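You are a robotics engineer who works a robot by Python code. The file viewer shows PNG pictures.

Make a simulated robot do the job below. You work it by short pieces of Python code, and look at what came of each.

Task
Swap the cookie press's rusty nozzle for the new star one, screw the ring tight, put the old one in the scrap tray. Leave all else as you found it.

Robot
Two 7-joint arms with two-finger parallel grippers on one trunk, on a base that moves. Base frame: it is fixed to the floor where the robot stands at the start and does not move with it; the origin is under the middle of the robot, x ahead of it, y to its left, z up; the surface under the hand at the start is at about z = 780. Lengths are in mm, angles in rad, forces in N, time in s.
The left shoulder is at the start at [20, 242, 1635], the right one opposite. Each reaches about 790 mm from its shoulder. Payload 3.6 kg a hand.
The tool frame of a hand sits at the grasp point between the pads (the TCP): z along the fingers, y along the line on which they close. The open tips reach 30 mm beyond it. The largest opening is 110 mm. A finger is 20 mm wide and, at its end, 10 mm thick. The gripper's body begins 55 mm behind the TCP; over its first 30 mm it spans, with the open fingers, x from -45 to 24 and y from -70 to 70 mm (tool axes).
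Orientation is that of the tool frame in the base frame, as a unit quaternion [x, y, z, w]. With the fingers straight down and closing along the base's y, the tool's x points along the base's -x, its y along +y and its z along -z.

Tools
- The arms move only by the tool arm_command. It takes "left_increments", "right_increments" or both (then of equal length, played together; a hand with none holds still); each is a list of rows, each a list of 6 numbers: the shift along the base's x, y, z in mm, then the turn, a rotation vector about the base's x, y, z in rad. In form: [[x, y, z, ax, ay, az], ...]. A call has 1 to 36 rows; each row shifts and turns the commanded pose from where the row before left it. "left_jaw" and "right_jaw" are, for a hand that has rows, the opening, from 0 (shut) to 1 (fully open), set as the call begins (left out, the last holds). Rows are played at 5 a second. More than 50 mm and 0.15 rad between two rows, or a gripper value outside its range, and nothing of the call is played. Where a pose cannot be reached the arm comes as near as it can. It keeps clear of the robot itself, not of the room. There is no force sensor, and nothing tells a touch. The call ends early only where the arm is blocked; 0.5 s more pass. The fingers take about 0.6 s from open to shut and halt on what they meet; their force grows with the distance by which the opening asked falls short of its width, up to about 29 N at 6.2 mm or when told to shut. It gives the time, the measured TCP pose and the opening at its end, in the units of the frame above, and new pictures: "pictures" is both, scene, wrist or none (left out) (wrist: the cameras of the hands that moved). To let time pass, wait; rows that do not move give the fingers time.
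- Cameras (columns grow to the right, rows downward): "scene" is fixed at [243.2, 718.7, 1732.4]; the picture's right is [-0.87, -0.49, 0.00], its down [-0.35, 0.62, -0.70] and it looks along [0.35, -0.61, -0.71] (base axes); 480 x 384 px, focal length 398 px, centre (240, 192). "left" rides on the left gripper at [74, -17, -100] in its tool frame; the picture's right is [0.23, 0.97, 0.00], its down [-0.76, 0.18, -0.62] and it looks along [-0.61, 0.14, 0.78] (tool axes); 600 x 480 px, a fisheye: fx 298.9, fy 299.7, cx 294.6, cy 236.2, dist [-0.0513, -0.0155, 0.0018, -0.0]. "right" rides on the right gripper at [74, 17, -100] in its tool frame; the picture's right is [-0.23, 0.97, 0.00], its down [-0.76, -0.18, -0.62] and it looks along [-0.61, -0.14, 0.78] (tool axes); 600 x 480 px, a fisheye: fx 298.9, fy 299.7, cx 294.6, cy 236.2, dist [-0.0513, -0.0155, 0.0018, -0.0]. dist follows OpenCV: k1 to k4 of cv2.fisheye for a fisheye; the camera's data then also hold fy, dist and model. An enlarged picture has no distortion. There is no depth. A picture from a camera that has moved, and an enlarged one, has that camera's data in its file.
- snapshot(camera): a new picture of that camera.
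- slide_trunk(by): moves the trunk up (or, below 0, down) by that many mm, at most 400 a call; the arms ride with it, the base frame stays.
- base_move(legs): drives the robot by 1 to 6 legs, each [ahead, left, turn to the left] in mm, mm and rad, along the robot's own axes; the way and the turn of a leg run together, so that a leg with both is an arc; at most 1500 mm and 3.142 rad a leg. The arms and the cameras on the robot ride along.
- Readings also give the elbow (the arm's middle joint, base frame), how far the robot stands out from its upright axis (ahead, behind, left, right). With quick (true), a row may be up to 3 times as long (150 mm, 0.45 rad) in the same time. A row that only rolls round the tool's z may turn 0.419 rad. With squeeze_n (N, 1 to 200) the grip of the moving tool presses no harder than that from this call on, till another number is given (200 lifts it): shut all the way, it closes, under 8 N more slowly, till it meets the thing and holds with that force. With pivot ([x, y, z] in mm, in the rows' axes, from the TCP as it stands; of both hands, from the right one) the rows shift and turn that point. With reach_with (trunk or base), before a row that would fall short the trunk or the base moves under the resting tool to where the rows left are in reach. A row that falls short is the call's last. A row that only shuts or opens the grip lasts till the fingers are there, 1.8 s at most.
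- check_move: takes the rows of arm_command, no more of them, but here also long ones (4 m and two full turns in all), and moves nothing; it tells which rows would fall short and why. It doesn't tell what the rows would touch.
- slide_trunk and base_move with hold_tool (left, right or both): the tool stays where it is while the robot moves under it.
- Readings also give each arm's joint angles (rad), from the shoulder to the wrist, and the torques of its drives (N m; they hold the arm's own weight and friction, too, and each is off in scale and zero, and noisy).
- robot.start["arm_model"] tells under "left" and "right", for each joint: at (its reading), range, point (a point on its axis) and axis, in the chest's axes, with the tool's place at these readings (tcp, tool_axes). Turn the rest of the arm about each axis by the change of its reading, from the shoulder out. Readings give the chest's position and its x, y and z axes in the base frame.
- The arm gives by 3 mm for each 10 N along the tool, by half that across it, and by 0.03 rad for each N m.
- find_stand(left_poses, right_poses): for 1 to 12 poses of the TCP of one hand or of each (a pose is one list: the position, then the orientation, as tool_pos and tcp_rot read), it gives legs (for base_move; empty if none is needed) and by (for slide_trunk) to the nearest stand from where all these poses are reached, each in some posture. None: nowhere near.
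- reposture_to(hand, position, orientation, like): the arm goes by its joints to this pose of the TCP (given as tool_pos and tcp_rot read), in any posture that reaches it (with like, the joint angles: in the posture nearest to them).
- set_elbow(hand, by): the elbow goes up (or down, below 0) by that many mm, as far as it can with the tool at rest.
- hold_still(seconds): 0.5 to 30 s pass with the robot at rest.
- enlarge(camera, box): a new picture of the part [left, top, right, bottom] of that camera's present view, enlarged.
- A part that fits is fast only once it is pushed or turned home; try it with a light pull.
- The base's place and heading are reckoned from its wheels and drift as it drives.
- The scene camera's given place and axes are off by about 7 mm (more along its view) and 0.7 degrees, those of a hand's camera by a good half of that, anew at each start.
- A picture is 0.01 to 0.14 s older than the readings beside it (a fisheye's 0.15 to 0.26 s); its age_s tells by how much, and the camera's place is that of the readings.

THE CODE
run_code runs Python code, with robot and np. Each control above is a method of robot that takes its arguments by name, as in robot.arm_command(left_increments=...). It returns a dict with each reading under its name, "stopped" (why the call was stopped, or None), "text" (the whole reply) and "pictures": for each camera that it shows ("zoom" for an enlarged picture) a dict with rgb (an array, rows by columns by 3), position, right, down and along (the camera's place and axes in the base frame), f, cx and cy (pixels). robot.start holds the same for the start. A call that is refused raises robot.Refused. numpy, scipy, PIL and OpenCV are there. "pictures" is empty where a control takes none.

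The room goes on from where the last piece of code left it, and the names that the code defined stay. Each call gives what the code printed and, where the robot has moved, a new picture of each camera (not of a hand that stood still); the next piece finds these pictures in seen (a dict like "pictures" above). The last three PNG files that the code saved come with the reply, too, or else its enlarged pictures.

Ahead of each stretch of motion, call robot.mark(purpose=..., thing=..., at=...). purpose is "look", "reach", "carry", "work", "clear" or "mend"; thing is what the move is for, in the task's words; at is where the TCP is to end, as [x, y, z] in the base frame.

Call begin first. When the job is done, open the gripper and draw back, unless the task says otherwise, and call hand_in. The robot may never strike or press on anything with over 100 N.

Request:
begin()

```text
The code runs in /workdir/runs/start0.
time: 0.0
left_tool_pos: [283.8, 26.4, 1168.4]
left_tcp_rot: [0.0, 1.0, -0.001, 0.0]
left_finger_gap: 110.3
left_joint angles: [0.07, -0.03, -0.7, 1.714, 0.824, -2.238, 1.506]
left_joint torques: [9.32, -4.08, -0.12, 9.2, 0.11, -0.02, 0.09]
left_elbow: [64.1, 212.4, 1325.1]
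right_tool_pos: [374.6, -291.2, 1124.8]
right_tcp_rot: [-0.001, 1.0, -0.001, 0.0]
right_finger_gap: 110.2
right_joint angles: [0.424, 0.714, -0.915, 1.496, 1.25, -1.539, 1.056]
right_joint torques: [10.01, 5.09, 4.77, 3.66, 0.06, 0.04, -0.05]
right_elbow: [138.6, -428.7, 1414.0]
trunk travel left (down, up): [-748.0, 15.0]
robot x, y, heading: [0.7, 1.1, -0.0]
stands out: [433.0, 270.0, 305.0, 507.0]
chest position: [-0.3, 0.5, 1635.3]
chest axes: [[1.0, 0.0, 0.0001], [0.0, 1.0, 0.0001], [-0.0001, -0.0001, 1.0]]
at 0 s; pictures: scene, right, left
```

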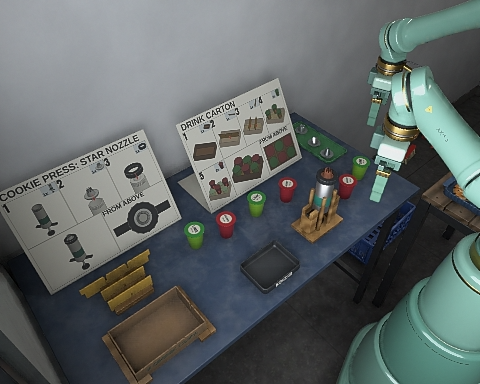

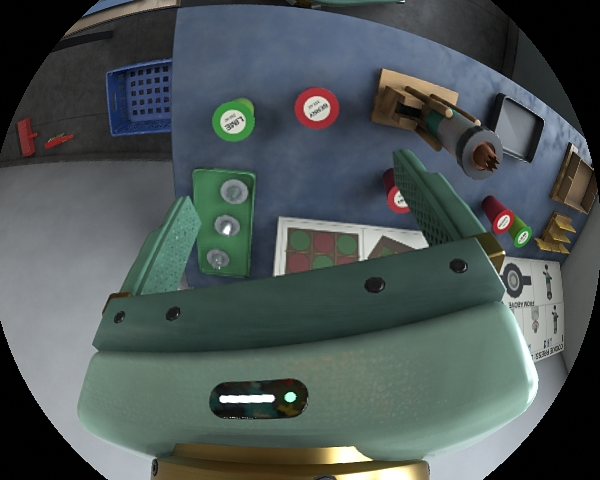

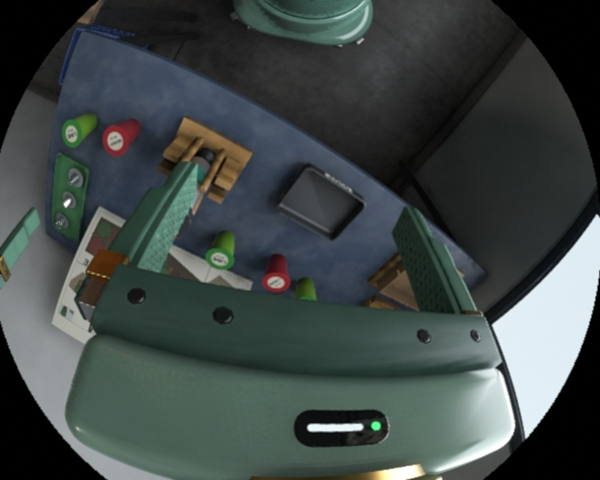

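```python
from PIL import Image
import cv2
def sv(p,n):
    Image.fromarray(p['rgb']).save(n)
a=robot.enlarge(camera='scene',box=[0,120,190,300]); sv(a['pictures']['zoom'],'a.png')
print(a['text'])
b=robot.enlarge(camera='scene',box=[280,155,360,250]); sv(b['pictures']['zoom'],'b.png')
c=robot.enlarge(camera='right',box=[365,60,515,190]); sv(c['pictures']['zoom'],'c.png')
print(robot.start.keys())
print({k:v for k,v in c['pictures']['zoom'].items() if k!='rgb'})
print({k:v for k,v in robot.start['pictures']['right'].items() if k!='rgb'})
print(robot.start['arm_model'])
```

```text
2.13 times; it has an f, cx and cy of its own
dict_keys(['stopped', 'text', 'time', 'left_tool_pos', 'left_tcp_rot', 'left_finger_gap', 'left_joint angles', 'left_joint torques', 'left_elbow', 'right_tool_pos', 'right_tcp_rot', 'right_finger_gap', 'right_joint angles', 'right_joint torques', 'right_elbow', 'trunk travel left (down, up)', 'robot x, y, heading', 'stands out', 'chest position', 'chest axes', 'pictures', 'arm_model'])
{'position': array([ 299.7, -273.6, 1223. ]), 'right': array([ 0.2236,  0.9747, -0.0011]), 'down': array([ 0.7619, -0.1741,  0.6239]), 'along': array([ 0.6079, -0.1404, -0.7815]), 'f': 598.2, 'cx': -145.5, 'cy': 644.6, 'age_s': 0.19}
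{'position': array([ 299.7, -273.6, 1223. ]), 'right': array([ 0.2236,  0.9747, -0.0011]), 'down': array([ 0.7619, -0.1741,  0.6239]), 'along': array([ 0.6079, -0.1404, -0.7815]), 'f': 298.9, 'cx': 294.6, 'cy': 236.2, 'fy': 299.7, 'dist': array([-0.0513, -0.0155,  0.0018, -0.    ]), 'model': 'fisheye', 'age_s': 0.19}
{'left': {'at': [0.07016, -0.03019, -0.70023, 1.71304, 0.82327, -2.23821, 1.50587], 'range': [[-1.15192, 2.96706], [-0.40143, 2.56563], [-2.56563, 2.56563], [0.03491, 2.51327], [-2.86234, 2.86234], [-2.86234, 2.86234], [-3.00197, 3.00197]], 'point': [[19.6, 173.9, 0.2], [19.6, 241.9, 0.2], [26.1, 239.1, -93.1], [63.7, 213.7, -308.7], [137.4, 151.8, -317.5], [283.1, 27.8, -275.6], [283.1, 27.8, -330.6]], 'axis': [[0.0, -1.0, 0.0001], [0.9975, 0.0, 0.0703], [-0.0703, 0.0303, 0.9971], [-0.6444, -0.7644, -0.0222], [-0.7438, 0.6332, -0.2139], [-0.8641, -0.0562, 0.5002], [0.0, 0.0, 1.0]], 'slides': [False, False, False, False, False, False, False], 'tcp': [283.1, 27.8, -465.6], 'tool_axes': [[-1.0, 0.0, 0.0], [0.0, 1.0, 0.0], [0.0, 0.0, -1.0]]}, 'right': {'at': [0.42324, 0.71471, -0.91438, 1.49575, 1.25, -1.53955, 1.05627], 'range': [[-1.15192, 2.96706], [-0.40143, 2.56563], [-2.56563, 2.56563], [0.03491, 2.51327], [-2.86234, 2.86234], [-2.86234, 2.86234], [-3.00197, 3.00197]], 'point': [[19.6, -173.5, 0.3], [19.6, -241.5, 0.3], [48.6, -302.8, -64.2], [138.9, -428.5, -221.0], [219.1, -398.5, -265.7], [374.0, -291.2, -319.3], [374.1, -291.3, -374.3]], 'axis': [[0.0, -1.0, 0.0001], [-0.9116, -0.0001, -0.411], [0.3105, -0.6554, -0.6885], [0.5577, -0.4609, 0.6903], [0.7909, 0.5475, -0.2735], [0.7548, -0.426, -0.4988], [0.001, -0.0013, -1.0]], 'slides': [False, False, False, False, False, False, False], 'tcp': [374.2, -291.5, -509.3], 'tool_axes': [[-1.0, -0.001, -0.001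], [-0.001, 1.0, -0.0013], [0.001, -0.0013, -1.0]]}}
at 0 s; pictures: a.png, b.png, c.png
```

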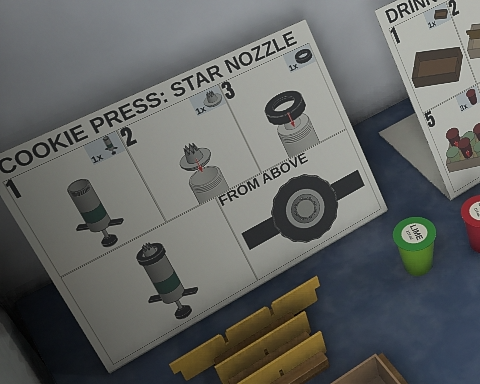

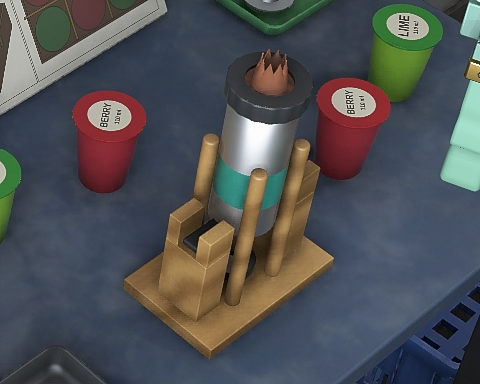

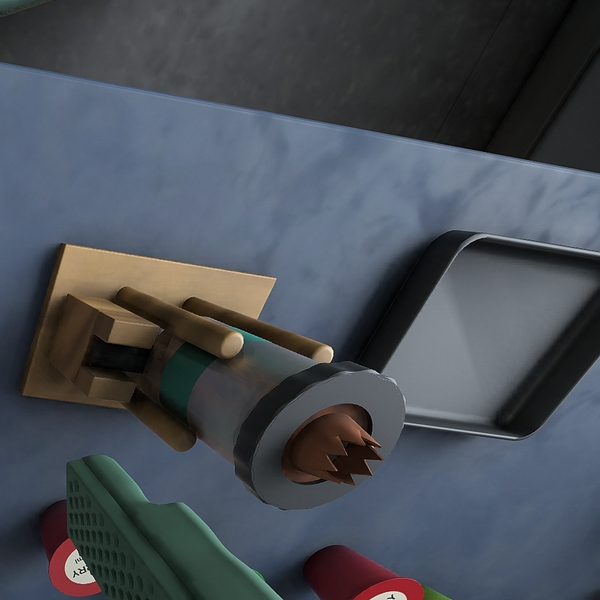

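```python
Z={}
def zoom(cam,box,name):
    r=robot.enlarge(camera=cam,box=box); p=r['pictures']['zoom']; sv(p,name+'.png'); Z[name]=p; return p
Z['b']=b['pictures']['zoom'];Z['c']=c['pictures']['zoom']
zoom('right',[170,160,290,280],'d')
zoom('scene',[70,130,160,220],'e')
zoom('scene',[290,115,354,170],'f')
```

```text
at 0 s; pictures: d.png, e.png, f.png
```

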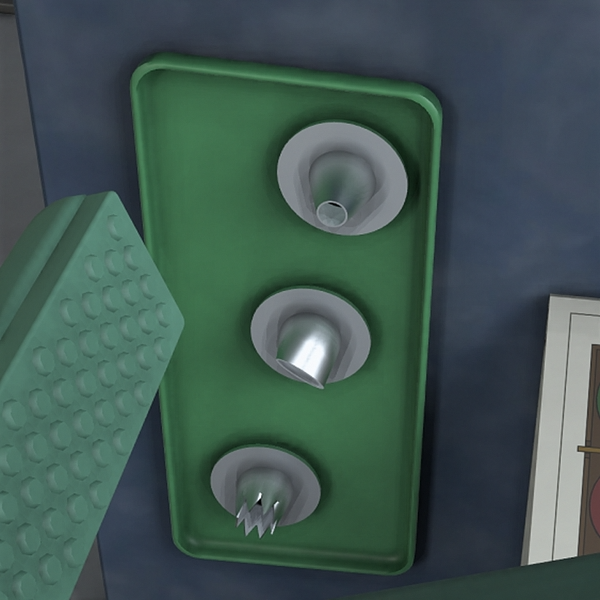

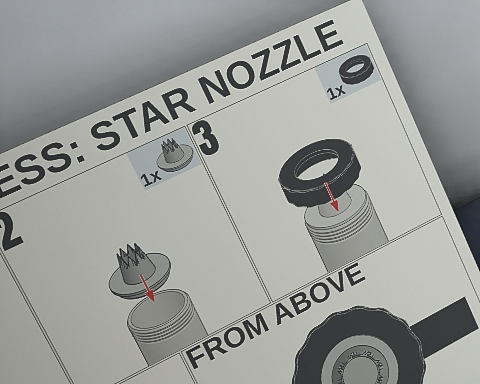

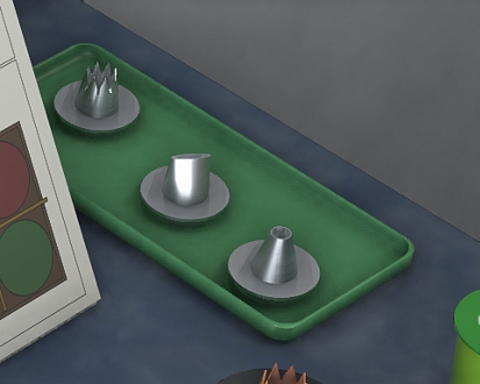

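```python
zoom('left',[150,100,270,220],'g')
zoom('left',[265,150,375,250],'h')
zoom('left',[35,140,115,250],'i')
```

```text
at 0 s; pictures: g.png, h.png, i.png
```

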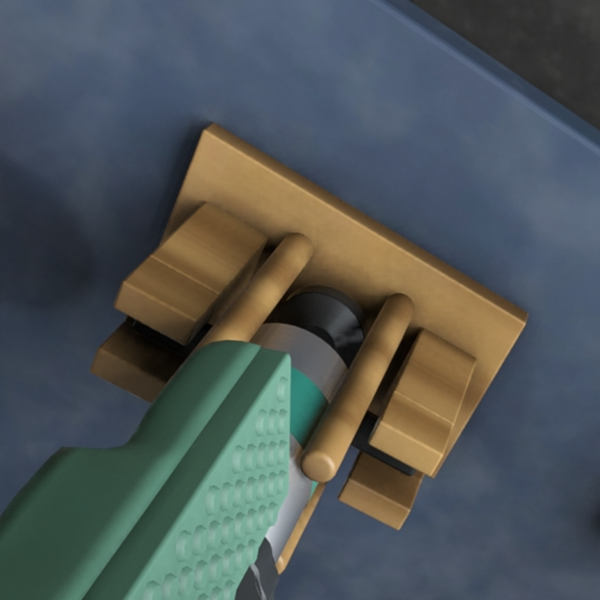

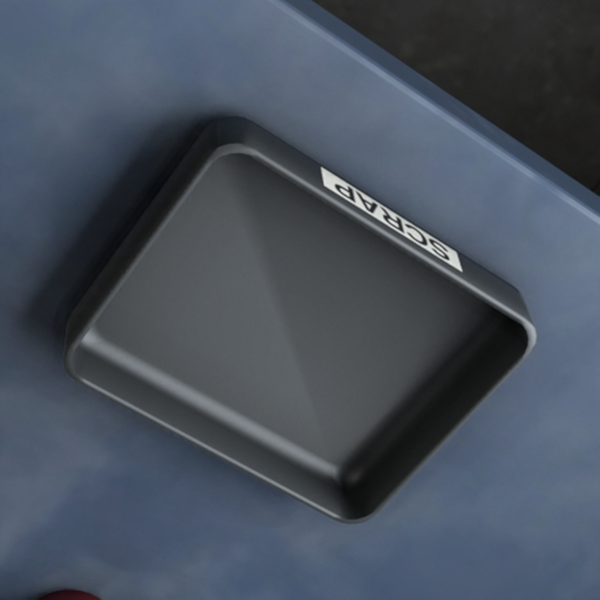

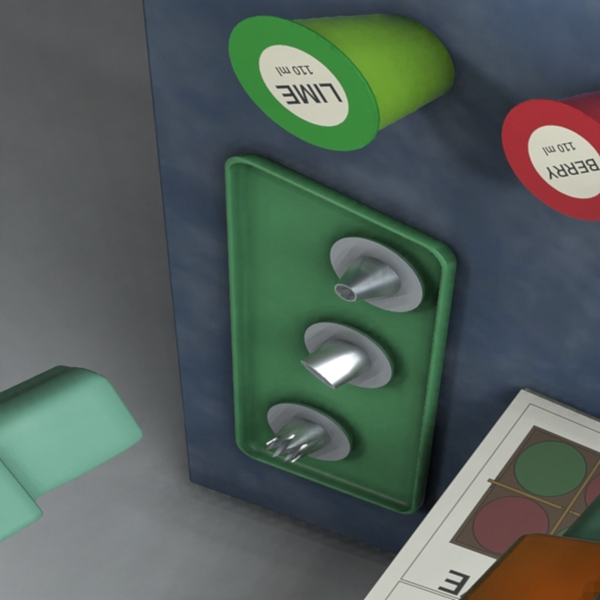

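```python
from scipy.spatial.transform import Rotation as R
from scipy.optimize import least_squares
np.set_printoptions(precision=2,suppress=True,linewidth=150)
def ray(p,u,v):
    if p.get('model')=='fisheye':
        K=np.array([[p['f'],0,p['cx']],[0,p['fy'],p['cy']],[0,0,1.]])
        x,y=cv2.fisheye.undistortPoints(np.array([[[u,v]]],float),K,np.array(p['dist'],float))[0,0]
    else:
        x=(u-p['cx'])/p['f'];y=(v-p['cy'])/p['f']
    d=x*np.array(p['right'])+y*np.array(p['down'])+np.array(p['along'])
    return np.array(p['position'],float),d/np.linalg.norm(d)
def proj(p,P):
    P=np.atleast_2d(P)-p['position']
    M=np.array([p['right'],p['down'],p['along']])
    Q=np.linalg.solve(M.T,P.T).T
    if p.get('model')=='fisheye':
        r=np.hypot(Q[:,0],Q[:,1]);th=np.arctan2(r,Q[:,2]);k=p['dist']
        td=th*(1+k[0]*th**2+k[1]*th**4+k[2]*th**6+k[3]*th**8)
        return np.c_[p['cx']+p['f']*td*Q[:,0]/r,p['cy']+p['fy']*td*Q[:,1]/r]
    return np.c_[p['cx']+p['f']*Q[:,0]/Q[:,2],p['cy']+p['f']*Q[:,1]/Q[:,2]]
def onz(p,u,v,z):
    o,d=ray(p,u,v);return o+d*(z-o[2])/d[2]
def tri(*obs):
    A=np.zeros((3,3));b=np.zeros(3);rs=[]
    for p,u,v in obs:
        o,d=ray(p,u,v);M=np.eye(3)-np.outer(d,d);A+=M;b+=M@o;rs.append((o,M))
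    X=np.linalg.solve(A,b)
    return X,np.array([np.linalg.norm(M@(X-o)) for o,M in rs])
print('round tip',tri((Z['d'],331,213),(Z['f'],281,232),(Z['i'],345,292)))
print('star tip',tri((Z['d'],258,517),(Z['f'],101,72),(Z['i'],283,449)))
print('star flange',tri((Z['d'],265,486),(Z['f'],97,106),(Z['i'],309,432)))
print('rusty tip',tri((Z['c'],353,459),(Z['b'],273,58)))
print('ring top',tri((Z['c'],328,440),(Z['b'],269,78)))
print('stand corner1',tri((Z['c'],63,243),(Z['b'],333,258),(Z['g'],212,124)))
print('stand corner2',tri((Z['c'],277,278),(Z['b'],211,349),(Z['g'],528,314)))
print('post',tri((Z['c'],324,354),(Z['b'],259,173),(Z['g'],319,465)))
print('post2',tri((Z['c'],232,344),(Z['b'],302,143)))
for u,v in [(228,147),(535,335),(355,522),(68,365)]: print('scrap',onz(Z['h'],u,v,805))
S=robot.start['pictures']
for n,(u,v) in dict(lime=(232,121),berry=(317,107),berry2=(399,195)).items(): print(n,onz(S['right'],u,v,850))
print(tri((S['right'],232,121),(S['scene'],362,161),(S['left'],72,133)))
print(tri((S['right'],317,107),(S['scene'],348,179),(S['left'],115,142)))
for u,v in [(140,60),(440,92),(410,572),(175,552)]: print('green tray',onz(Z['d'],u,v,790))
```

```text
round tip (array([ 526.03, -429.06,  809.4 ]), array([3.76, 2.3 , 5.81]))
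star tip (array([ 664.06, -514.77,  807.84]), array([3.83, 1.42, 5.15]))
star flange (array([ 665.16, -516.27,  785.18]), array([3.78, 2.87, 5.84]))
rusty tip (array([ 430.53, -106.3 ,  998.49]), array([2.21, 2.21]))
ring top (array([ 429.91, -105.35,  980.87]), array([2.44, 2.44]))
stand corner1 (array([ 367.03, -152.71,  779.9 ]), array([4.94, 3.45, 7.69]))
stand corner2 (array([415.08, -21.34, 782.76]), array([4.54, 2.78, 6.42]))
post (array([419.18, -72.45, 922.82]), array([5.88, 2.15, 7.09]))
post2 (array([ 401.48, -118.83,  921.45]), array([0.97, 0.97]))
scrap [421.15  81.85 805.  ]
scrap [466.25 205.87 805.  ]
scrap [562.37 169.68 805.  ]
scrap [515.96  47.25 805.  ]
lime [ 385.8  -377.14  850.  ]
berry [ 393.79 -266.69  850.  ]
berry2 [ 547.47 -168.73  850.  ]
(array([ 390.12, -376.13,  843.27]), array([3.99, 3.24, 7.02]))
(array([ 400.33, -263.39,  846.34]), array([6.32, 2.28, 7.81]))
green tray [ 460.63 -481.33  790.  ]
green tray [ 495.3  -383.93  790.  ]
green tray [ 724.5  -471.62  790.  ]
green tray [ 687.99 -572.31  790.  ]
at 0 s; pictures: none, as the robot has not moved
```

```python
def qd(yaw,tilt=None):
    r=R.from_euler('z',yaw)*R.from_quat([0,1,0,0])
    return r
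def pose(p,r): return list(map(float,p))+list(map(float,r.as_quat()))
def fs(**k):
    r=robot.find_stand(**k); print(r['text'])
fs(left_poses=[pose([430,-105,995],qd(0)),pose([430,-105,1080],qd(0))])
fs(right_poses=[pose([665,-516,820],qd(0)),pose([665,-516,900],qd(0))])
fs(right_poses=[pose([665,-516,820],qd(0)),pose([665,-516,900],qd(0)),pose([430,-105,1010],qd(0)),pose([490,110,830],qd(0))])
fs(left_poses=[pose([430,-105,995],qd(0)),pose([430,-105,1080],qd(0))],right_poses=[pose([665,-516,820],qd(0)),pose([665,-516,900],qd(0)),pose([430,-105,1010],qd(0)),pose([490,110,830],qd(0))])
for u,v in [(419,187),(375,225),(300,283),(200,367),(303,117),(20,253)]: print('table',onz(S['scene'],u,v,780))
for u,v in [(180,7),(172,160),(320,10),(480,60)]: print('table',onz(S['right'],u,v,780))
print('card top',tri((S['scene'],280,78),(S['left'],53,323)))
print('card bottom',onz(S['scene'],301,158,780),onz(S['scene'],213,213,780),onz(S['right'],279,217,780))
zoom('scene',[160,60,400,252],'j')
zoom('scene',[340,0,480,210],'k')
```

```text
legs: [[75.0, -75.0, 0.0]]
by: -300.0
legs: [[150.0, -75.0, 0.0]]
by: -500.0
legs: [[75.0, -75.0, 0.0], [0.0, 0.0, 0.262]]
by: -600.0
legs: [[75.0, -75.0, 0.0], [0.0, 0.0, 0.262]]
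by: -600.0
table [ 187.75 -421.32  780.  ]
table [ 270.25 -181.19  780.  ]
table [390.41 124.65 780.  ]
table [504.05 448.72 780.  ]
table [ 695.07 -607.64  780.  ]
table [1142.98  435.41  780.  ]
table [ 186.53 -421.43  780.  ]
table [ 435.57 -520.34  780.  ]
table [ 258.85 -228.31  780.  ]
table [350.42  28.52 780.  ]
card top (array([ 721.93, -396.24, 1051.06]), array([2.7, 2.7]))
card bottom [ 598.33 -363.16  780.  ] [735.5   25.04 780.  ] [ 594.81 -370.78  780.  ]
at 0 s; pictures: scene, j.png, k.png
```

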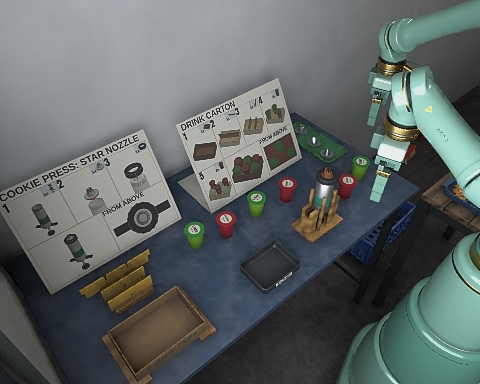

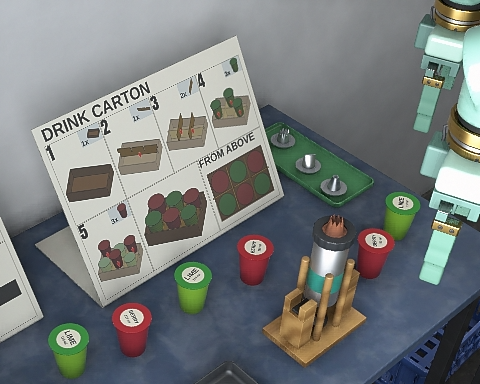

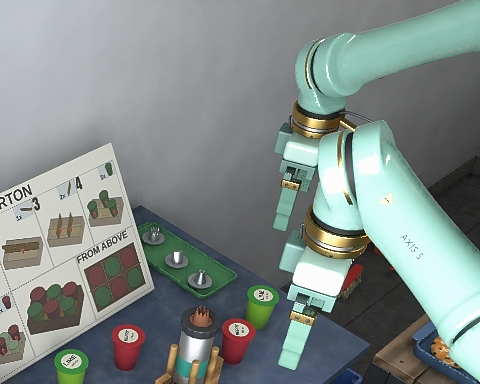

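```python
nv=np.array([.94,-.342,0]);tv=np.array([.342,.94,0])
def nt(P): return np.array([P@nv,P@tv,P[2]])
for u,v in [(10,166),(90,162),(170,159)]: print('wall/floor R',nt(onz(S['right'],u,v,0)))
for u,v in [(445,103),(478,82)]: print('wall/floor S',nt(onz(S['scene'],u,v,0)))
for u,v in [(107,73),(110,136),(172,60),(172,132)]: print('crate',nt(onz(S['right'],u,v,150)))
for u,v in [(349,251),(372,266),(408,225)]: print('crate S',nt(onz(S['scene'],u,v,150)))
for u,v in [(358,303),(378,305)]: print('legs S',nt(onz(S['scene'],u,v,0)))
for u,v in [(234,17),(262,36),(300,42),(340,45),(363,38),(373,15)]: print('base L',(onz(S['left'],u,v,150)),(onz(S['left'],u,v,300)))
print('star',nt(np.array([665,-516,785.])),'press',nt(np.array([430,-105,980.])))
def tilted(yaw,tilt): # fingers lean away along heading yaw
    return R.from_euler('z',yaw)*R.from_euler('y',-tilt)*R.from_quat([0,1,0,0])
for tl in [0,.2,.35,.5]:
    print('tilt',tl, tilted(-.35,tl).as_matrix()[:,2])
    fs(right_poses=[pose([665,-516,820],tilted(-.35,tl))])
for x in [500,550,600,650,700,750]:
    print(x); fs(right_poses=[pose([x,-242,820],qd(0))])
r=robot.check_move(right_increments=[[290,-225,0,0,0,-.35],[0,0,-305,0,0,0]]);print(r['text'])
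zoom('left',[215,0,395,70],'l')
zoom('scene',[320,190,480,384],'m')
zoom('right',[0,0,240,240],'n')
```

```text
wall/floor R [  963.   -2124.68     0.  ]
wall/floor R [  975.35 -1191.6      0.  ]
wall/floor R [ 955.9  -677.03    0.  ]
wall/floor S [  986.57 -2217.       0.  ]
wall/floor S [  973.85 -2723.9      0.  ]
crate [ 481.17 -910.17  150.  ]
crate [ 774.56 -913.36  150.  ]
crate [ 462.8  -598.33  150.  ]
crate [ 763.38 -597.02  150.  ]
crate S [ 518.91 -397.92  150.  ]
crate S [ 393.1  -411.47  150.  ]
crate S [ 425.62 -761.15  150.  ]
legs S [ 347.12 -296.92    0.  ]
legs S [ 278.43 -361.18   -0.  ]
base L [ 150.9 -226.4  150. ] [ 158.9  -194.71  300.  ]
base L [ 215.62 -108.19  150.  ] [214.93 -92.35 300.  ]
base L [212.38  30.12 150.  ] [212.12  27.41 300.  ]
base L [185.31 171.68 150.  ] [188.69 149.98 300.  ]
base L [129.35 245.26 150.  ] [140.23 213.69 300.  ]
base L [ 19.8  256.55 150.  ] [ 45.38 223.47 300.  ]
star [ 801.57 -257.61  785.  ] press [440.11  48.36 980.  ]
tilt 0 [ 0.  0. -1.]
legs: [[150.0, -75.0, 0.0]]
by: -500.0
tilt 0.2 [ 0.19 -0.07 -0.98]
legs: [[75.0, -75.0, 0.0]]
by: -600.0
tilt 0.35 [ 0.32 -0.12 -0.94]
legs: [[75.0, 0.0, 0.0]]
by: -600.0
tilt 0.5 [ 0.45 -0.16 -0.88]
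legs: []
by: -700.0
500
legs: []
by: -500.0
550
legs: []
by: -500.0
600
legs: []
by: -600.0
650
legs: []
by: -700.0
700
legs: [[150.0, 0.0, 0.0]]
by: -500.0
750
legs: [[150.0, 75.0, 0.0]]
by: -600.0
right hand would fall short: row 1, 2 (row 1: the arm is stretched; short by 199.0 mm and 0.192 rad; the last pose is in reach with the trunk moved by -600.0 mm; with reach_with the robot looks for a place from which the rows are in reach)
at 0 s; pictures: scene, l.png, m.png, n.png
```

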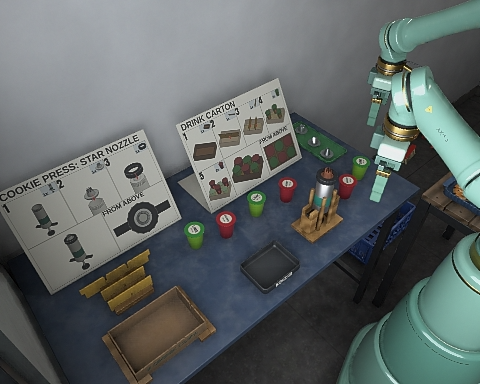

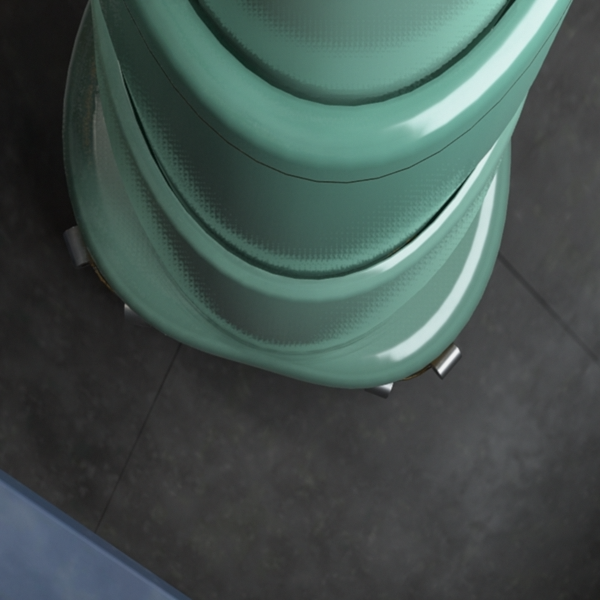

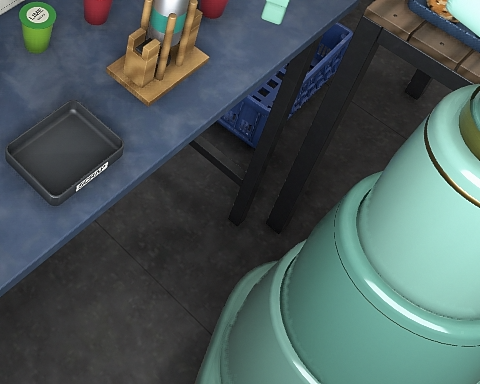

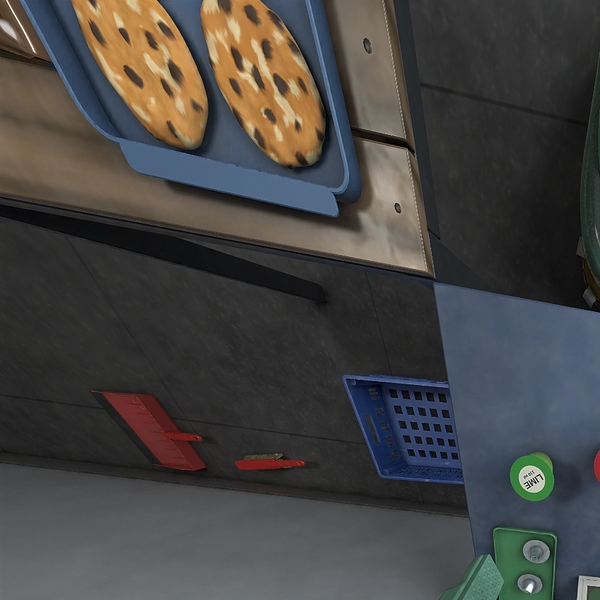

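```python
import re
p0=np.array(robot.start['right_tool_pos'])
for z in [820,1000,1200]:
  for x in [480,520,560,600,640,680,720,760,800,850]:
    r=robot.check_move(right_increments=[[x-p0[0],-242-p0[1],z-p0[2],0,0,0]])
    t=r['text']; m=re.search(r'the last pose[^;)]*',t)
    print(z,x,m.group(0) if m else t[:200])
# column radii
for u,v in [(330,103),(340,183),(335,277),(300,346),(300,380)]:
    o,d=ray(Z['l'],u,v); print(u,v,[ (o+d*(z-o[2])/d[2]).round() for z in (200,400,600,800)])
```

```text
820 480 the last pose is in reach with the trunk moved by -300.0 mm
820 520 the last pose is in reach with the trunk moved by -350.0 mm
820 560 the last pose is in reach with the trunk moved by -400.0 mm
820 600 the last pose is in reach with the trunk moved by -450.0 mm
820 640 the last pose is in reach with the trunk moved by -550.0 mm
820 680 the last pose is in reach with the trunk moved by -600.0 mm
820 720 the last pose is in reach with the trunk moved by -700.0 mm
820 760 the last pose is in reach with the trunk moved by -700.0 mm
820 800 the last pose from here
820 850 the last pose from here
1000 480 the last pose is in reach with the trunk moved by -150.0 mm
1000 520 the last pose is in reach with the trunk moved by -200.0 mm
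1000 560 the last pose is in reach with the trunk moved by -300.0 mm
1000 600 the last pose is in reach with the trunk moved by -250.0 mm
1000 640 the last pose is in reach with the trunk moved by -350.0 mm
1000 680 the last pose is in reach with the trunk moved by -500.0 mm
1000 720 the last pose is in reach with the trunk moved by -650.0 mm
1000 760 the last pose from here
1000 800 the last pose from here
1000 850 the last pose from here
1200 480 every row is in reach
1200 520 every row is in reach
1200 560 every row is in reach
1200 600 the last pose is in reach with the trunk moved by -100.0 mm
1200 640 the last pose is in reach with the trunk moved by -350.0 mm
1200 680 the last pose from here
1200 720 the last pose from here
1200 760 the last pose from here
1200 800 the last pose from here
1200 850 the last pose from here
330 103 [array([-17.,  31., 200.]), array([ 25.,  27., 400.]), array([ 68.,  23., 600.]), array([111.,  19., 800.])]
340 183 [array([ 35.,  57., 200.]), array([ 68.,  49., 400.]), array([101.,  40., 600.]), array([134.,  31., 800.])]
335 277 [array([108.,  74., 200.]), array([127.,  62., 400.]), array([146.,  50., 600.]), array([165.,  38., 800.])]
300 346 [array([175.,  51., 200.]), array([182.,  43., 400.]), array([189.,  35., 600.]), array([195.,  28., 800.])]
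300 380 [array([207.,  59., 200.]), array([207.,  50., 400.]), array([208.,  41., 600.]), array([209.,  31., 800.])]
at 0 s; pictures: scene
```

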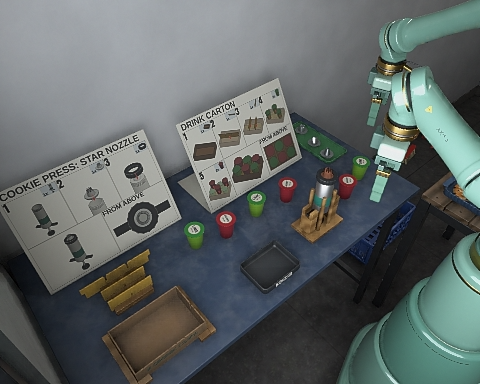

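```python
for u,v in [(445,100),(415,125),(384,172),(345,197),(305,238),(278,262),(245,278),(222,318),(200,375)]:
    o,d=ray(Z['m'],u,v); s=-(o[:2]@d[:2])/(d[:2]@d[:2]); P=o+s*d; print(u,v,P.round(),np.hypot(*P[:2]).round())
zoom('right',[452,122,510,184],'o')
zoom('scene',[305,160,345,200],'p')
zoom('right',[200,240,240,280],'q')
```

```text
445 100 [  77.  -17. 1009.] 79.0
415 125 [ 90. -19. 951.] 92.0
384 172 [ 91. -19. 846.] 93.0
345 197 [116. -20. 762.] 118.0
305 238 [136. -20. 628.] 137.0
278 262 [153. -19. 534.] 155.0
245 278 [188. -14. 450.] 188.0
222 318 [194. -13. 282.] 195.0
200 375 [186. -15.   1.] 186.0
at 0 s; pictures: o.png, p.png, q.png
```

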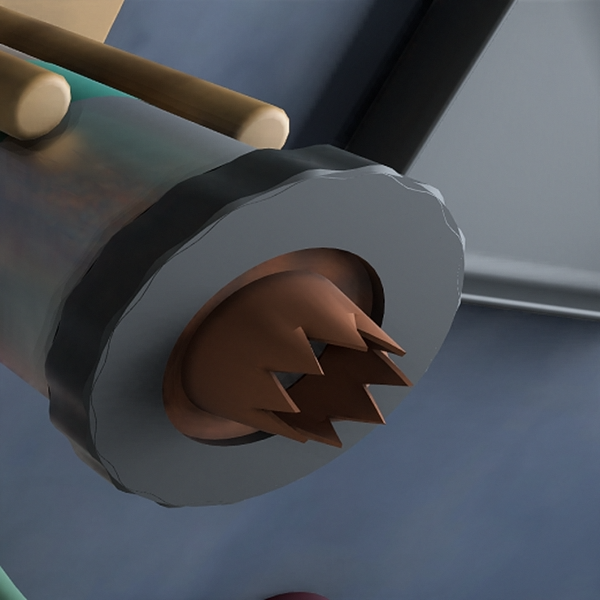

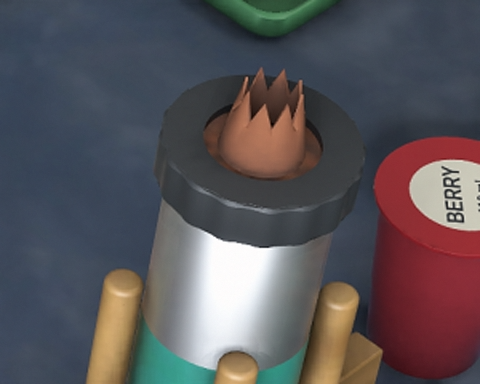

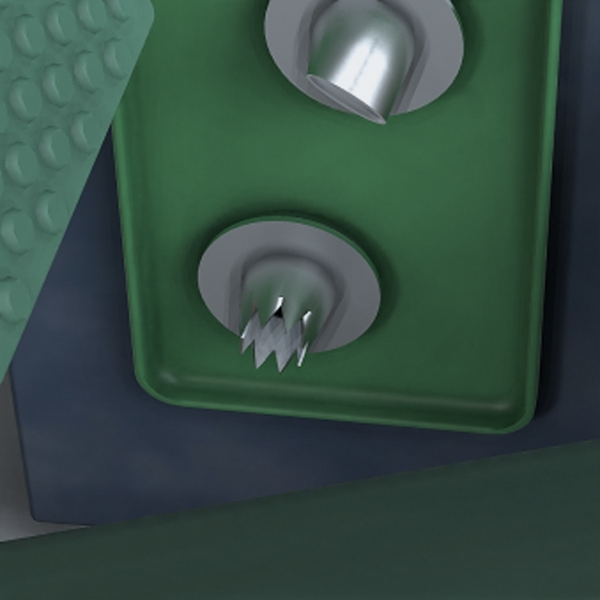

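```python
def circ(p,pts,z):
    P=np.array([onz(p,u,v,z)[:2] for u,v in pts])
    f=lambda x: np.hypot(*(P-x[:2]).T)-x[2]
    s=least_squares(f,[*P.mean(0),20]); return s.x, np.abs(s.fun).max()
print('ring out',circ(Z['o'],[(92,420),(110,345),(175,255),(250,198),(330,170),(400,175),(450,215),(464,260),(440,350),(380,420),(300,470),(200,504),(130,490)],980))
print('ring in',circ(Z['o'],[(164,395),(185,330),(250,270),(330,247),(375,270),(384,305),(260,440),(205,445),(175,428)],980))
print('ring out S',circ(Z['p'],[(160,135),(185,92),(230,76),(320,88),(355,120),(363,150),(335,192),(270,208),(200,192),(168,165)],980))
print('star flange',circ(Z['q'],[(198,275),(220,238),(280,221),(340,240),(375,275),(380,303),(360,338),(320,352),(235,333),(208,308)],787))
print('star cone base',circ(Z['q'],[(243,285),(258,263),(290,255),(320,268),(336,295)],787))
print('ring side S',onz(Z['p'],268,208,980))
o,d=ray(Z['p'],264,246); P=onz(Z['p'],268,208,980); s=np.linalg.norm(P[:2]-o[:2])/np.linalg.norm(d[:2]); print('ring bottom',o+s*d)
def show(r,hands=('left','right')):
    print('stopped',r['stopped'],'t',r['time'])
    for h in hands:
        print(h,np.array(r[h+'_tool_pos']),'q',r[h+'_tcp_rot'],'gap',r[h+'_finger_gap'],'\n  j',r[h+'_joint angles'],'\n  tq',r[h+'_joint torques'],'elbow',r[h+'_elbow'])
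    print('chest',r['chest position'],r['chest axes'][0],'travel',r['trunk travel left (down, up)'],'base',r['robot x, y, heading'])
robot.mark(purpose='reach',thing="cookie press's ring",at=[430,-105,998])
last=robot.slide_trunk(by=-400,hold_tool='both'); show(last); print(last['text'][:300])
```

```text
ring out (array([ 429.46, -105.32,   28.04]), np.float64(1.0395533654738784))
ring in (array([ 430.13, -105.18,   16.81]), np.float64(0.24205771132692533))
ring out S (array([ 432.09, -106.55,   29.2 ]), np.float64(1.3594491957761399))
star flange (array([ 662.04, -518.08,   23.93]), np.float64(0.24429020583266237))
star cone base (array([ 662.16, -518.06,   12.14]), np.float64(0.4114107599090264))
ring side S [420.22 -80.64 980.  ]
ring bottom [419.07 -80.9  965.21]
stopped None t 0.9
left [ 283.3   26.2 1168.1] q [0.0, 1.0, -0.001, -0.001] gap 110.3 
  j [0.061, -0.045, -0.684, 1.738, 0.838, -2.286, 1.52] 
  tq [10.01, -3.85, -0.38, 8.9, 0.02, 0.12, 0.09] elbow [62.0, 209.1, 1315.8]
right [ 374.9 -291.4 1125. ] q [0.0, 1.0, 0.0, 0.001] gap 110.2 
  j [0.428, 0.73, -0.911, 1.525, 1.269, -1.566, 1.077] 
  tq [9.92, 4.8, 5.41, 3.39, -0.1, 0.11, -0.03] elbow [136.3, -430.4, 1407.6]
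chest [-0.2, -0.6, 1626.3] [1.0, 0.0, -0.0002] travel [-739.0, 24.0] base [0.7, 1.1, -0.0]
time: 0.9
left_tool_pos: [283.3, 26.2, 1168.1]
left_tcp_rot: [0.0, 1.0, -0.001, -0.001]
left_finger_gap: 110.3
left_joint angles: [0.061, -0.045, -0.684, 1.738, 0.838, -2.286, 1.52]
left_joint torques: [10.01, -3.85, -0.38, 8.9, 0.02, 0.12, 0.09]
left_elbow: [62.0, 209.1, 1315.8]
left hand out of re
at 1 s; pictures: scene
```

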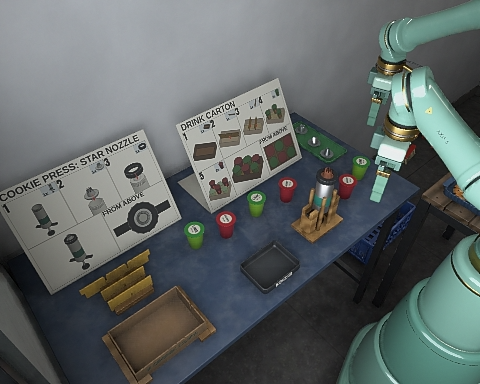

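```python
print(last['text'])
AM=robot.start['arm_model']
def fk(h,q,chest=None,axes=None,full=False):
    m=AM[h];Rm=np.eye(3);t=np.zeros(3);pts=[]
    for i in range(7):
        a=np.array(m['axis'][i]);a=a/np.linalg.norm(a);p=np.array(m['point'][i])
        pts.append(Rm@p+t)
        Ri=R.from_rotvec(a*(q[i]-m['at'][i])).as_matrix()
        t=Rm@(p-Ri@p)+t;Rm=Rm@Ri
    P=Rm@np.array(m['tcp'])+t;T=Rm@np.array(m['tool_axes']).T;pts=np.array(pts)
    if chest is not None:
        C=np.array(axes).T;P=C@P+chest;T=C@T;pts=pts@C.T+chest
    return (P,T,pts) if full else (P,T)
for h in ('left','right'):
    print(fk(h,last[h+'_joint angles'],np.array(last['chest position']),last['chest axes'],True))
for rows in ([[0,0,20,0,0,0]],[[0,0,100,0,0,0]],[[0,60,0,0,0,0],[0,0,100,0,0,0]],[[80,100,100,0,0,0],[0,0,100,0,0,0]]):
    print(robot.check_move(left_increments=rows)['text'])
```

```text
time: 0.9
left_tool_pos: [283.3, 26.2, 1168.1]
left_tcp_rot: [0.0, 1.0, -0.001, -0.001]
left_finger_gap: 110.3
left_joint angles: [0.061, -0.045, -0.684, 1.738, 0.838, -2.286, 1.52]
left_joint torques: [10.01, -3.85, -0.38, 8.9, 0.02, 0.12, 0.09]
left_elbow: [62.0, 209.1, 1315.8]
left hand out of reach, approached as far as the arm can: row 1
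right_tool_pos: [374.9, -291.4, 1125.0]
right_tcp_rot: [0.0, 1.0, 0.0, 0.001]
right_finger_gap: 110.2
right_joint angles: [0.428, 0.73, -0.911, 1.525, 1.269, -1.566, 1.077]
right_joint torques: [9.92, 4.8, 5.41, 3.39, -0.1, 0.11, -0.03]
right_elbow: [136.3, -430.4, 1407.6]
trunk travel left (down, up): [-739.0, 24.0]
robot x, y, heading: [0.7, 1.1, -0.0]
stands out: [433.0, 270.0, 304.0, 511.0]
chest position: [-0.2, -0.6, 1626.3]
chest axes: [[1.0, 0.0, -0.0002], [0.0, 1.0, 0.0002], [0.0002, -0.0002, 1.0]]
(array([ 282.22,   27.23, 1168.63]), array([[-1., -0., -0.],
       [-0.,  1., -0.],
       [ 0., -0., -1.]]), array([[  19.4 ,  173.3 , 1626.53],
       [  19.4 ,  241.3 , 1626.54],
       [  25.02,  237.13, 1533.24],
       [  60.88,  208.92, 1317.69],
       [ 135.57,  147.89, 1311.52],
       [ 282.67,   27.47, 1358.63],
       [ 282.54,   27.4 , 1303.63]]))
(array([ 373.92, -293.11, 1125.4 ]), array([[-1., -0., -0.],
       [-0.,  1., -0.],
       [ 0., -0., -1.]]), array([[  19.4 , -174.1 , 1626.56],
       [  19.4 , -242.1 , 1626.55],
       [  48.3 , -304.46, 1563.03],
       [ 138.56, -432.91, 1408.45],
       [ 219.29, -401.82, 1365.49],
       [ 373.97, -292.52, 1315.4 ],
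       [ 374.  , -292.71, 1260.4 ]]))
every row is in reach
every row is in reach
every row is in reach
every row is in reach
at 1 s; pictures: scene
```

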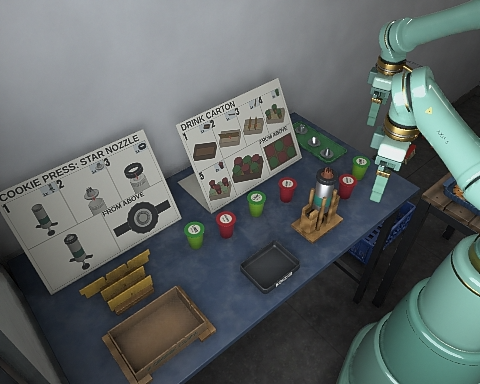

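```python
from scipy.spatial.transform import Slerp
def cur(h): return np.array(last[h+'_tool_pos'],float),R.from_quat(last[h+'_tcp_rot'])
def path(p0,r0,wps,step=42,astep=.135,blend=0,ease=True,n=None):
    """wps: list of (pos,rot); smooth rows through them"""
    P=[np.array(p0,float)]+[np.array(w[0],float) for w in wps]; Rs=[r0]+[w[1] for w in wps]
    c=[max(np.linalg.norm(P[i+1]-P[i])/step,(Rs[i+1]*Rs[i].inv()).magnitude()/astep,1e-3) for i in range(len(wps))]
    s=np.r_[0,np.cumsum(c)]; L=s[-1]
    N=int(np.ceil(L))+(1 if ease and L>1.5 else 0)
    if n: N=max(N,n)
    w=np.ones(N)
    if ease and N>2: w[0]=w[-1]=.5
    u=np.r_[0,np.cumsum(w)]/w.sum()*L; u[-1]=L
    sl=Slerp(s,R.concatenate(Rs)); P=np.array(P)
    at=lambda x: np.array([np.interp(x,s,P[:,k]) for k in range(3)])
    pts=[]
    for x in u:
        b=min(blend,x,L-x)
        pts.append(np.mean([at(x+e) for e in np.linspace(-b,b,9)],0))
    rs=sl(u)
    return [list(map(float,np.r_[pts[i+1]-pts[i],(rs[i+1]*rs[i].inv()).as_rotvec()])) for i in range(N)]
def go(h,wps,jaw=None,pics='both',check=True,extra=None,**k):
    global last
    rows=path(*cur(h),wps,**k)
    if check:
        t=robot.check_move(**{h+'_increments':rows})['text']
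        if 'every row is in reach' not in t: print('CHECK',t); return None
    a={h+'_increments':rows,'pictures':pics}
    if jaw is not None: a[h+'_jaw']=jaw
    if extra: a.update(extra)
    last=robot.arm_command(**a); show(last,(h,))
    for l in last['text'].split('\n'):
        if any(w in l for w in ('reach','block','short','stop','back')): print('!!',l)
    return last
for n,(u,v) in dict(red=(226,218),lime=(194,229),lime2=(257,198),red2=(288,184)).items(): print(n,onz(S['scene'],u,v,846))
for u,v in [(176,287),(216,330),(138,383)]: print('box',onz(S['scene'],u,v,830))
robot.mark(purpose='reach',thing='rusty nozzle',at=[350,260,1310])
go('left',[([350,260,1310],qd(0))],pics='none')
```

```text
red [657.59  70.89 846.  ]
lime [716.05 151.91 846.  ]
lime2 [616.25 -46.21 846.  ]
red2 [ 558.95 -149.9   846.  ]
box [656.39 324.49 830.  ]
box [505.02 372.24 830.  ]
box [588.26 557.33 830.  ]
stopped None t 3.8
left [ 349.9  258.9 1309.9] q [0.0, 1.0, -0.001, 0.0] gap 110.3 
  j [0.602, 0.892, -0.815, 2.082, 1.819, -2.187, 1.684] 
  tq [15.31, 2.63, 6.8, 4.9, 0.06, -0.11, 0.15] elbow [158.1, 473.4, 1464.7]
chest [0.0, -0.5, 1626.1] [1.0, 0.0, -0.0003] travel [-739.0, 24.0] base [0.7, 1.1, -0.0]
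at 4 s; pictures: scene, left
```

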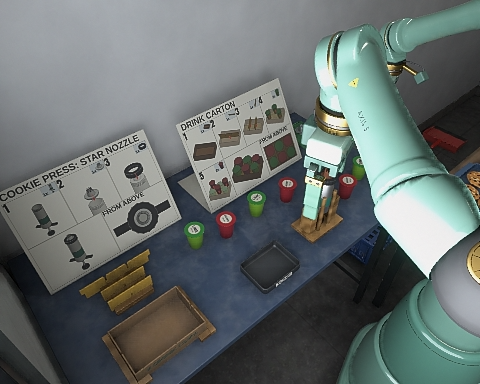

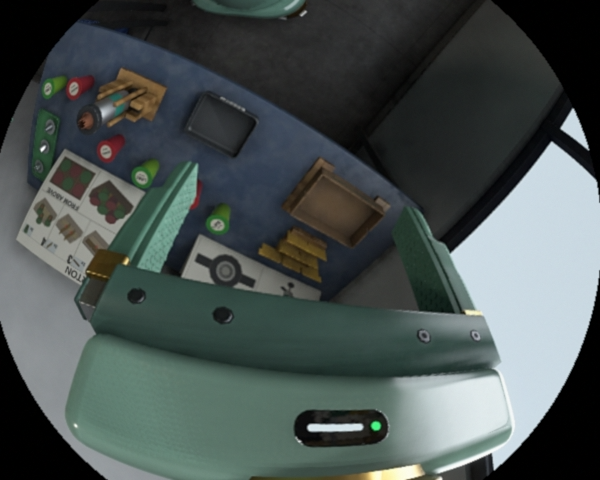

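```python
zoom('left',[65,60,175,170],'r')
robot.mark(purpose='reach',thing="cookie press's ring",at=[430,-105,998])
last=robot.slide_trunk(by=-380,hold_tool='right'); show(last); print([l for l in last['text'].split('\n') if ':' not in l or 'reach' in l], last['stands out'])
```

```text
stopped None t 9.9
left [349.9 261.4 930.4] q [0.0, 1.0, -0.001, 0.0] gap 110.3 
  j [0.946, 1.073, -1.197, 2.213, 1.744, -1.876, 1.681] 
  tq [12.81, 2.28, 7.33, 3.79, 0.06, 0.02, 0.09] elbow [194.3, 503.2, 1138.6]
right [ 374.5 -290.9 1125.2] q [0.0, 1.0, 0.0, 0.0] gap 110.2 
  j [1.405, 1.119, -1.012, 2.178, 2.597, -2.438, 1.979] 
  tq [9.77, 1.11, 6.61, -1.0, -0.06, 0.05, -0.11] elbow [212.3, -512.9, 1219.3]
chest [34.9, -0.3, 1249.2] [0.9952, 0.0, -0.0976] travel [-359.0, 404.0] base [0.7, 1.1, -0.0]
[] [431.0, 270.0, 572.0, 584.0]
at 10 s; pictures: scene, left, r.png
```

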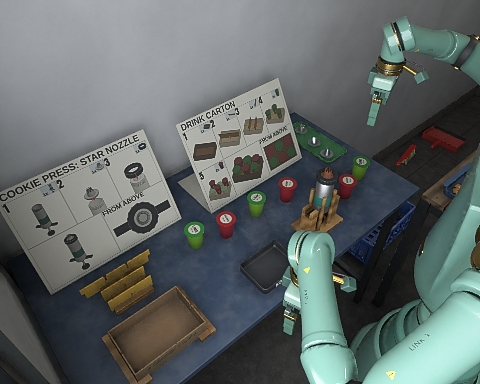

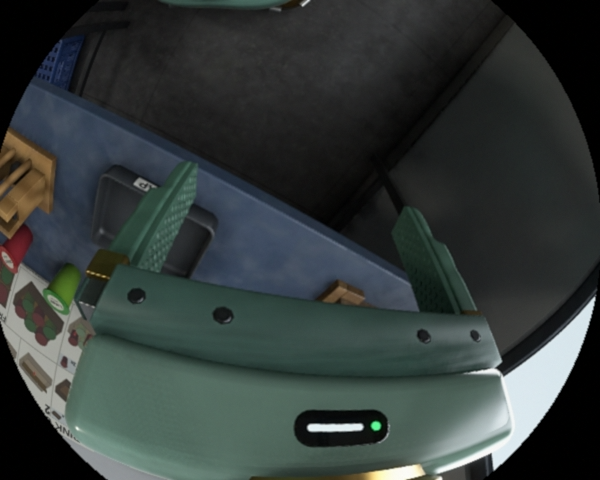

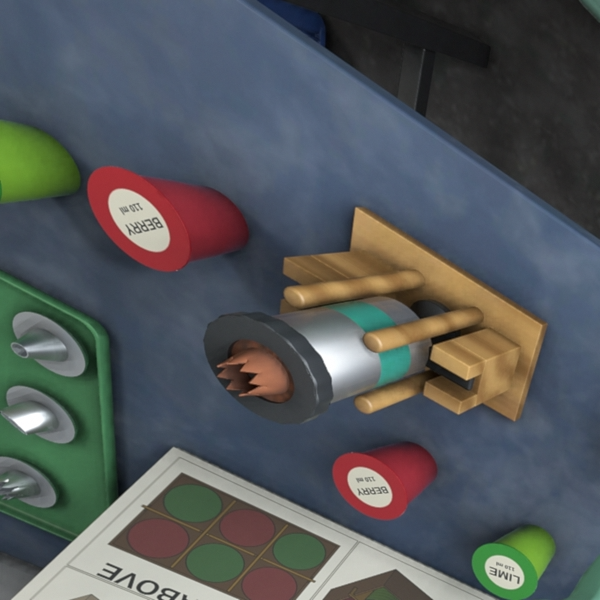

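```python
def ik(h,P,rot,chest,axes,q0,reg=0.002):
    lo,hi=np.array(AM[h]['range']).T; mid=(lo+hi)/2; half=(hi-lo)/2
    def f(q):
        p,T=fk(h,q,chest,axes)
        x=((q-mid)/half)[:6]
        return np.r_[(p-P)/10,(R.from_matrix(T)*rot.inv()).as_rotvec()*30,x**3*0.3,reg*(q-q0)]
    s=least_squares(f,np.clip(q0,lo+.01,hi-.01),bounds=(lo,hi))
    p,T,pts=fk(h,s.x,chest,axes,True)
    return s.x,np.linalg.norm(p-P),pts[3]
ch=np.array(last['chest position']);ax=last['chest axes']
for d in ([90,-25,0],[110,-35,0]):
    print(d)
    for h,P,r in [('right',[430,-105,998],qd(0)),('right',[430,-105,1070],qd(0)),('right',[480,-250,813],qd(0)),('right',[663,-517,822],tilted(-.35,.25)),('right',[650,-510,900],tilted(-.35,.25)),('right',[430,-105,1060],tilted(0,.25)),('left',[430,-105,1010],qd(-.5)),('left',[430,-105,1060],qd(-.5)),('left',[490,125,825],qd(-.35))]:
        q,e,el=ik(h,np.array(P,float),r,ch+d,ax,np.array(last[h+'_joint angles']))
        print(h,P,q,round(e,1),el.round())
zoom('scene',[330,170,480,384],'s')
```

```text
[90, -25, 0]
right [430, -105, 998] [ 1.57  0.51 -1.69  2.17  1.97 -1.79  2.23] 0.0 [ 430. -393. 1218.]
right [430, -105, 1070] [ 1.81  0.51 -1.67  2.19  2.21 -1.77  2.22] 0.0 [ 429. -393. 1286.]
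right [480, -250, 813] [ 0.83  0.8  -1.29  1.82  1.43 -1.65  1.49] 0.0 [ 308. -471. 1076.]
right [663, -517, 822] [ 0.88  0.63 -0.59  0.73  1.18 -1.34  0.6 ] 0.0 [ 346. -438. 1080.]
right [650, -510, 900] [ 0.95  0.88 -0.86  1.12  1.46 -1.5   0.9 ] 0.0 [ 319. -494. 1121.]
right [430, -105, 1060] [ 1.81  0.49 -1.72  2.34  1.93 -1.8   2.43] 0.0 [ 431. -387. 1285.]
left [430, -105, 1010] [ 1.58 -0.01 -1.64  1.74  2.05 -1.84  1.84] 0.0 [ 454.  183. 1217.]
left [430, -105, 1060] [ 1.72 -0.01 -1.61  1.75  2.2  -1.84  1.84] 0.0 [ 456.  183. 1264.]
left [490, 125, 825] [ 0.94  0.61 -1.4   1.77  1.47 -1.72  1.32] 0.0 [ 351.  373. 1071.]
[110, -35, 0]
right [430, -105, 998] [ 1.59  0.47 -1.71  2.21  1.96 -1.78  2.31] 0.0 [ 455. -392. 1220.]
right [430, -105, 1070] [ 1.83  0.47 -1.68  2.23  2.2  -1.75  2.29] 0.0 [ 453. -392. 1291.]
right [480, -250, 813] [ 0.8   0.81 -1.31  1.89  1.4  -1.66  1.56] 0.0 [ 323. -483. 1073.]
right [663, -517, 822] [ 0.8   0.73 -0.68  0.94  1.25 -1.35  0.74] 0.0 [ 340. -472. 1076.]
right [650, -510, 900] [ 0.92  0.96 -0.91  1.27  1.48 -1.48  0.99] 0.0 [ 321. -520. 1126.]
right [430, -105, 1060] [ 1.84  0.43 -1.74  2.38  1.94 -1.79  2.52] 0.0 [ 456. -380. 1294.]
left [430, -105, 1010] [ 1.59  0.01 -1.66  1.83  2.05 -1.82  1.9 ] 0.0 [ 475.  180. 1221.]
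left [430, -105, 1060] [ 1.74  0.01 -1.63  1.84  2.2  -1.81  1.9 ] 0.0 [ 476.  180. 1269.]
left [490, 125, 825] [ 0.91  0.67 -1.4   1.85  1.45 -1.73  1.35] 0.0 [ 359.  377. 1071.]
at 10 s; pictures: s.png
```

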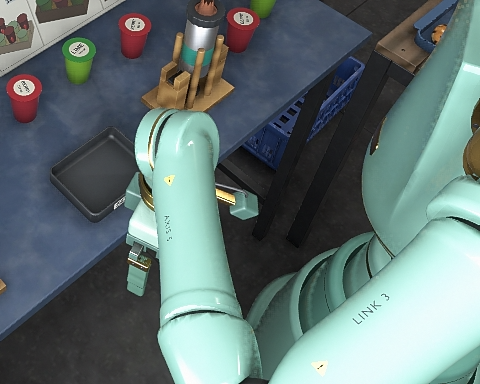

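```python
robot.mark(purpose='reach',thing="cookie press's ring",at=[430,-105,998])
last=robot.base_move(legs=[[95,-30,0]]); show(last)
V={}
V['r1']=robot.snapshot(camera='right')['pictures']['right']
print(proj(V['r1'],[430,-105,980]),proj(V['r1'],[663,-517,790]))
sv(V['r1'],'r1.png')
```

```text
stopped None t 11.7
left [444.1 230.5 931.6] q [0.001, 1.0, -0.001, 0.0] gap 110.3 
  j [0.946, 1.072, -1.197, 2.213, 1.744, -1.876, 1.681] 
  tq [13.04, 3.21, 7.76, 4.15, 0.03, 0.13, 0.05] elbow [283.1, 473.5, 1139.4]
right [ 468.2 -321.3 1124.3] q [0.0, 1.0, -0.001, 0.0] gap 110.2 
  j [1.403, 1.117, -1.012, 2.178, 2.597, -2.438, 1.979] 
  tq [9.57, 2.01, 6.25, -0.24, -0.07, 0.09, -0.1] elbow [304.7, -541.0, 1220.3]
chest [128.0, -29.0, 1249.1] [0.9952, -0.0009, -0.0974] travel [-362.0, 401.0] base [97.0, -34.0, -0.002]
[[503.76  70.1 ]] [[215.35 221.35]]
at 12 s; pictures: scene, right, left, r1.png
```

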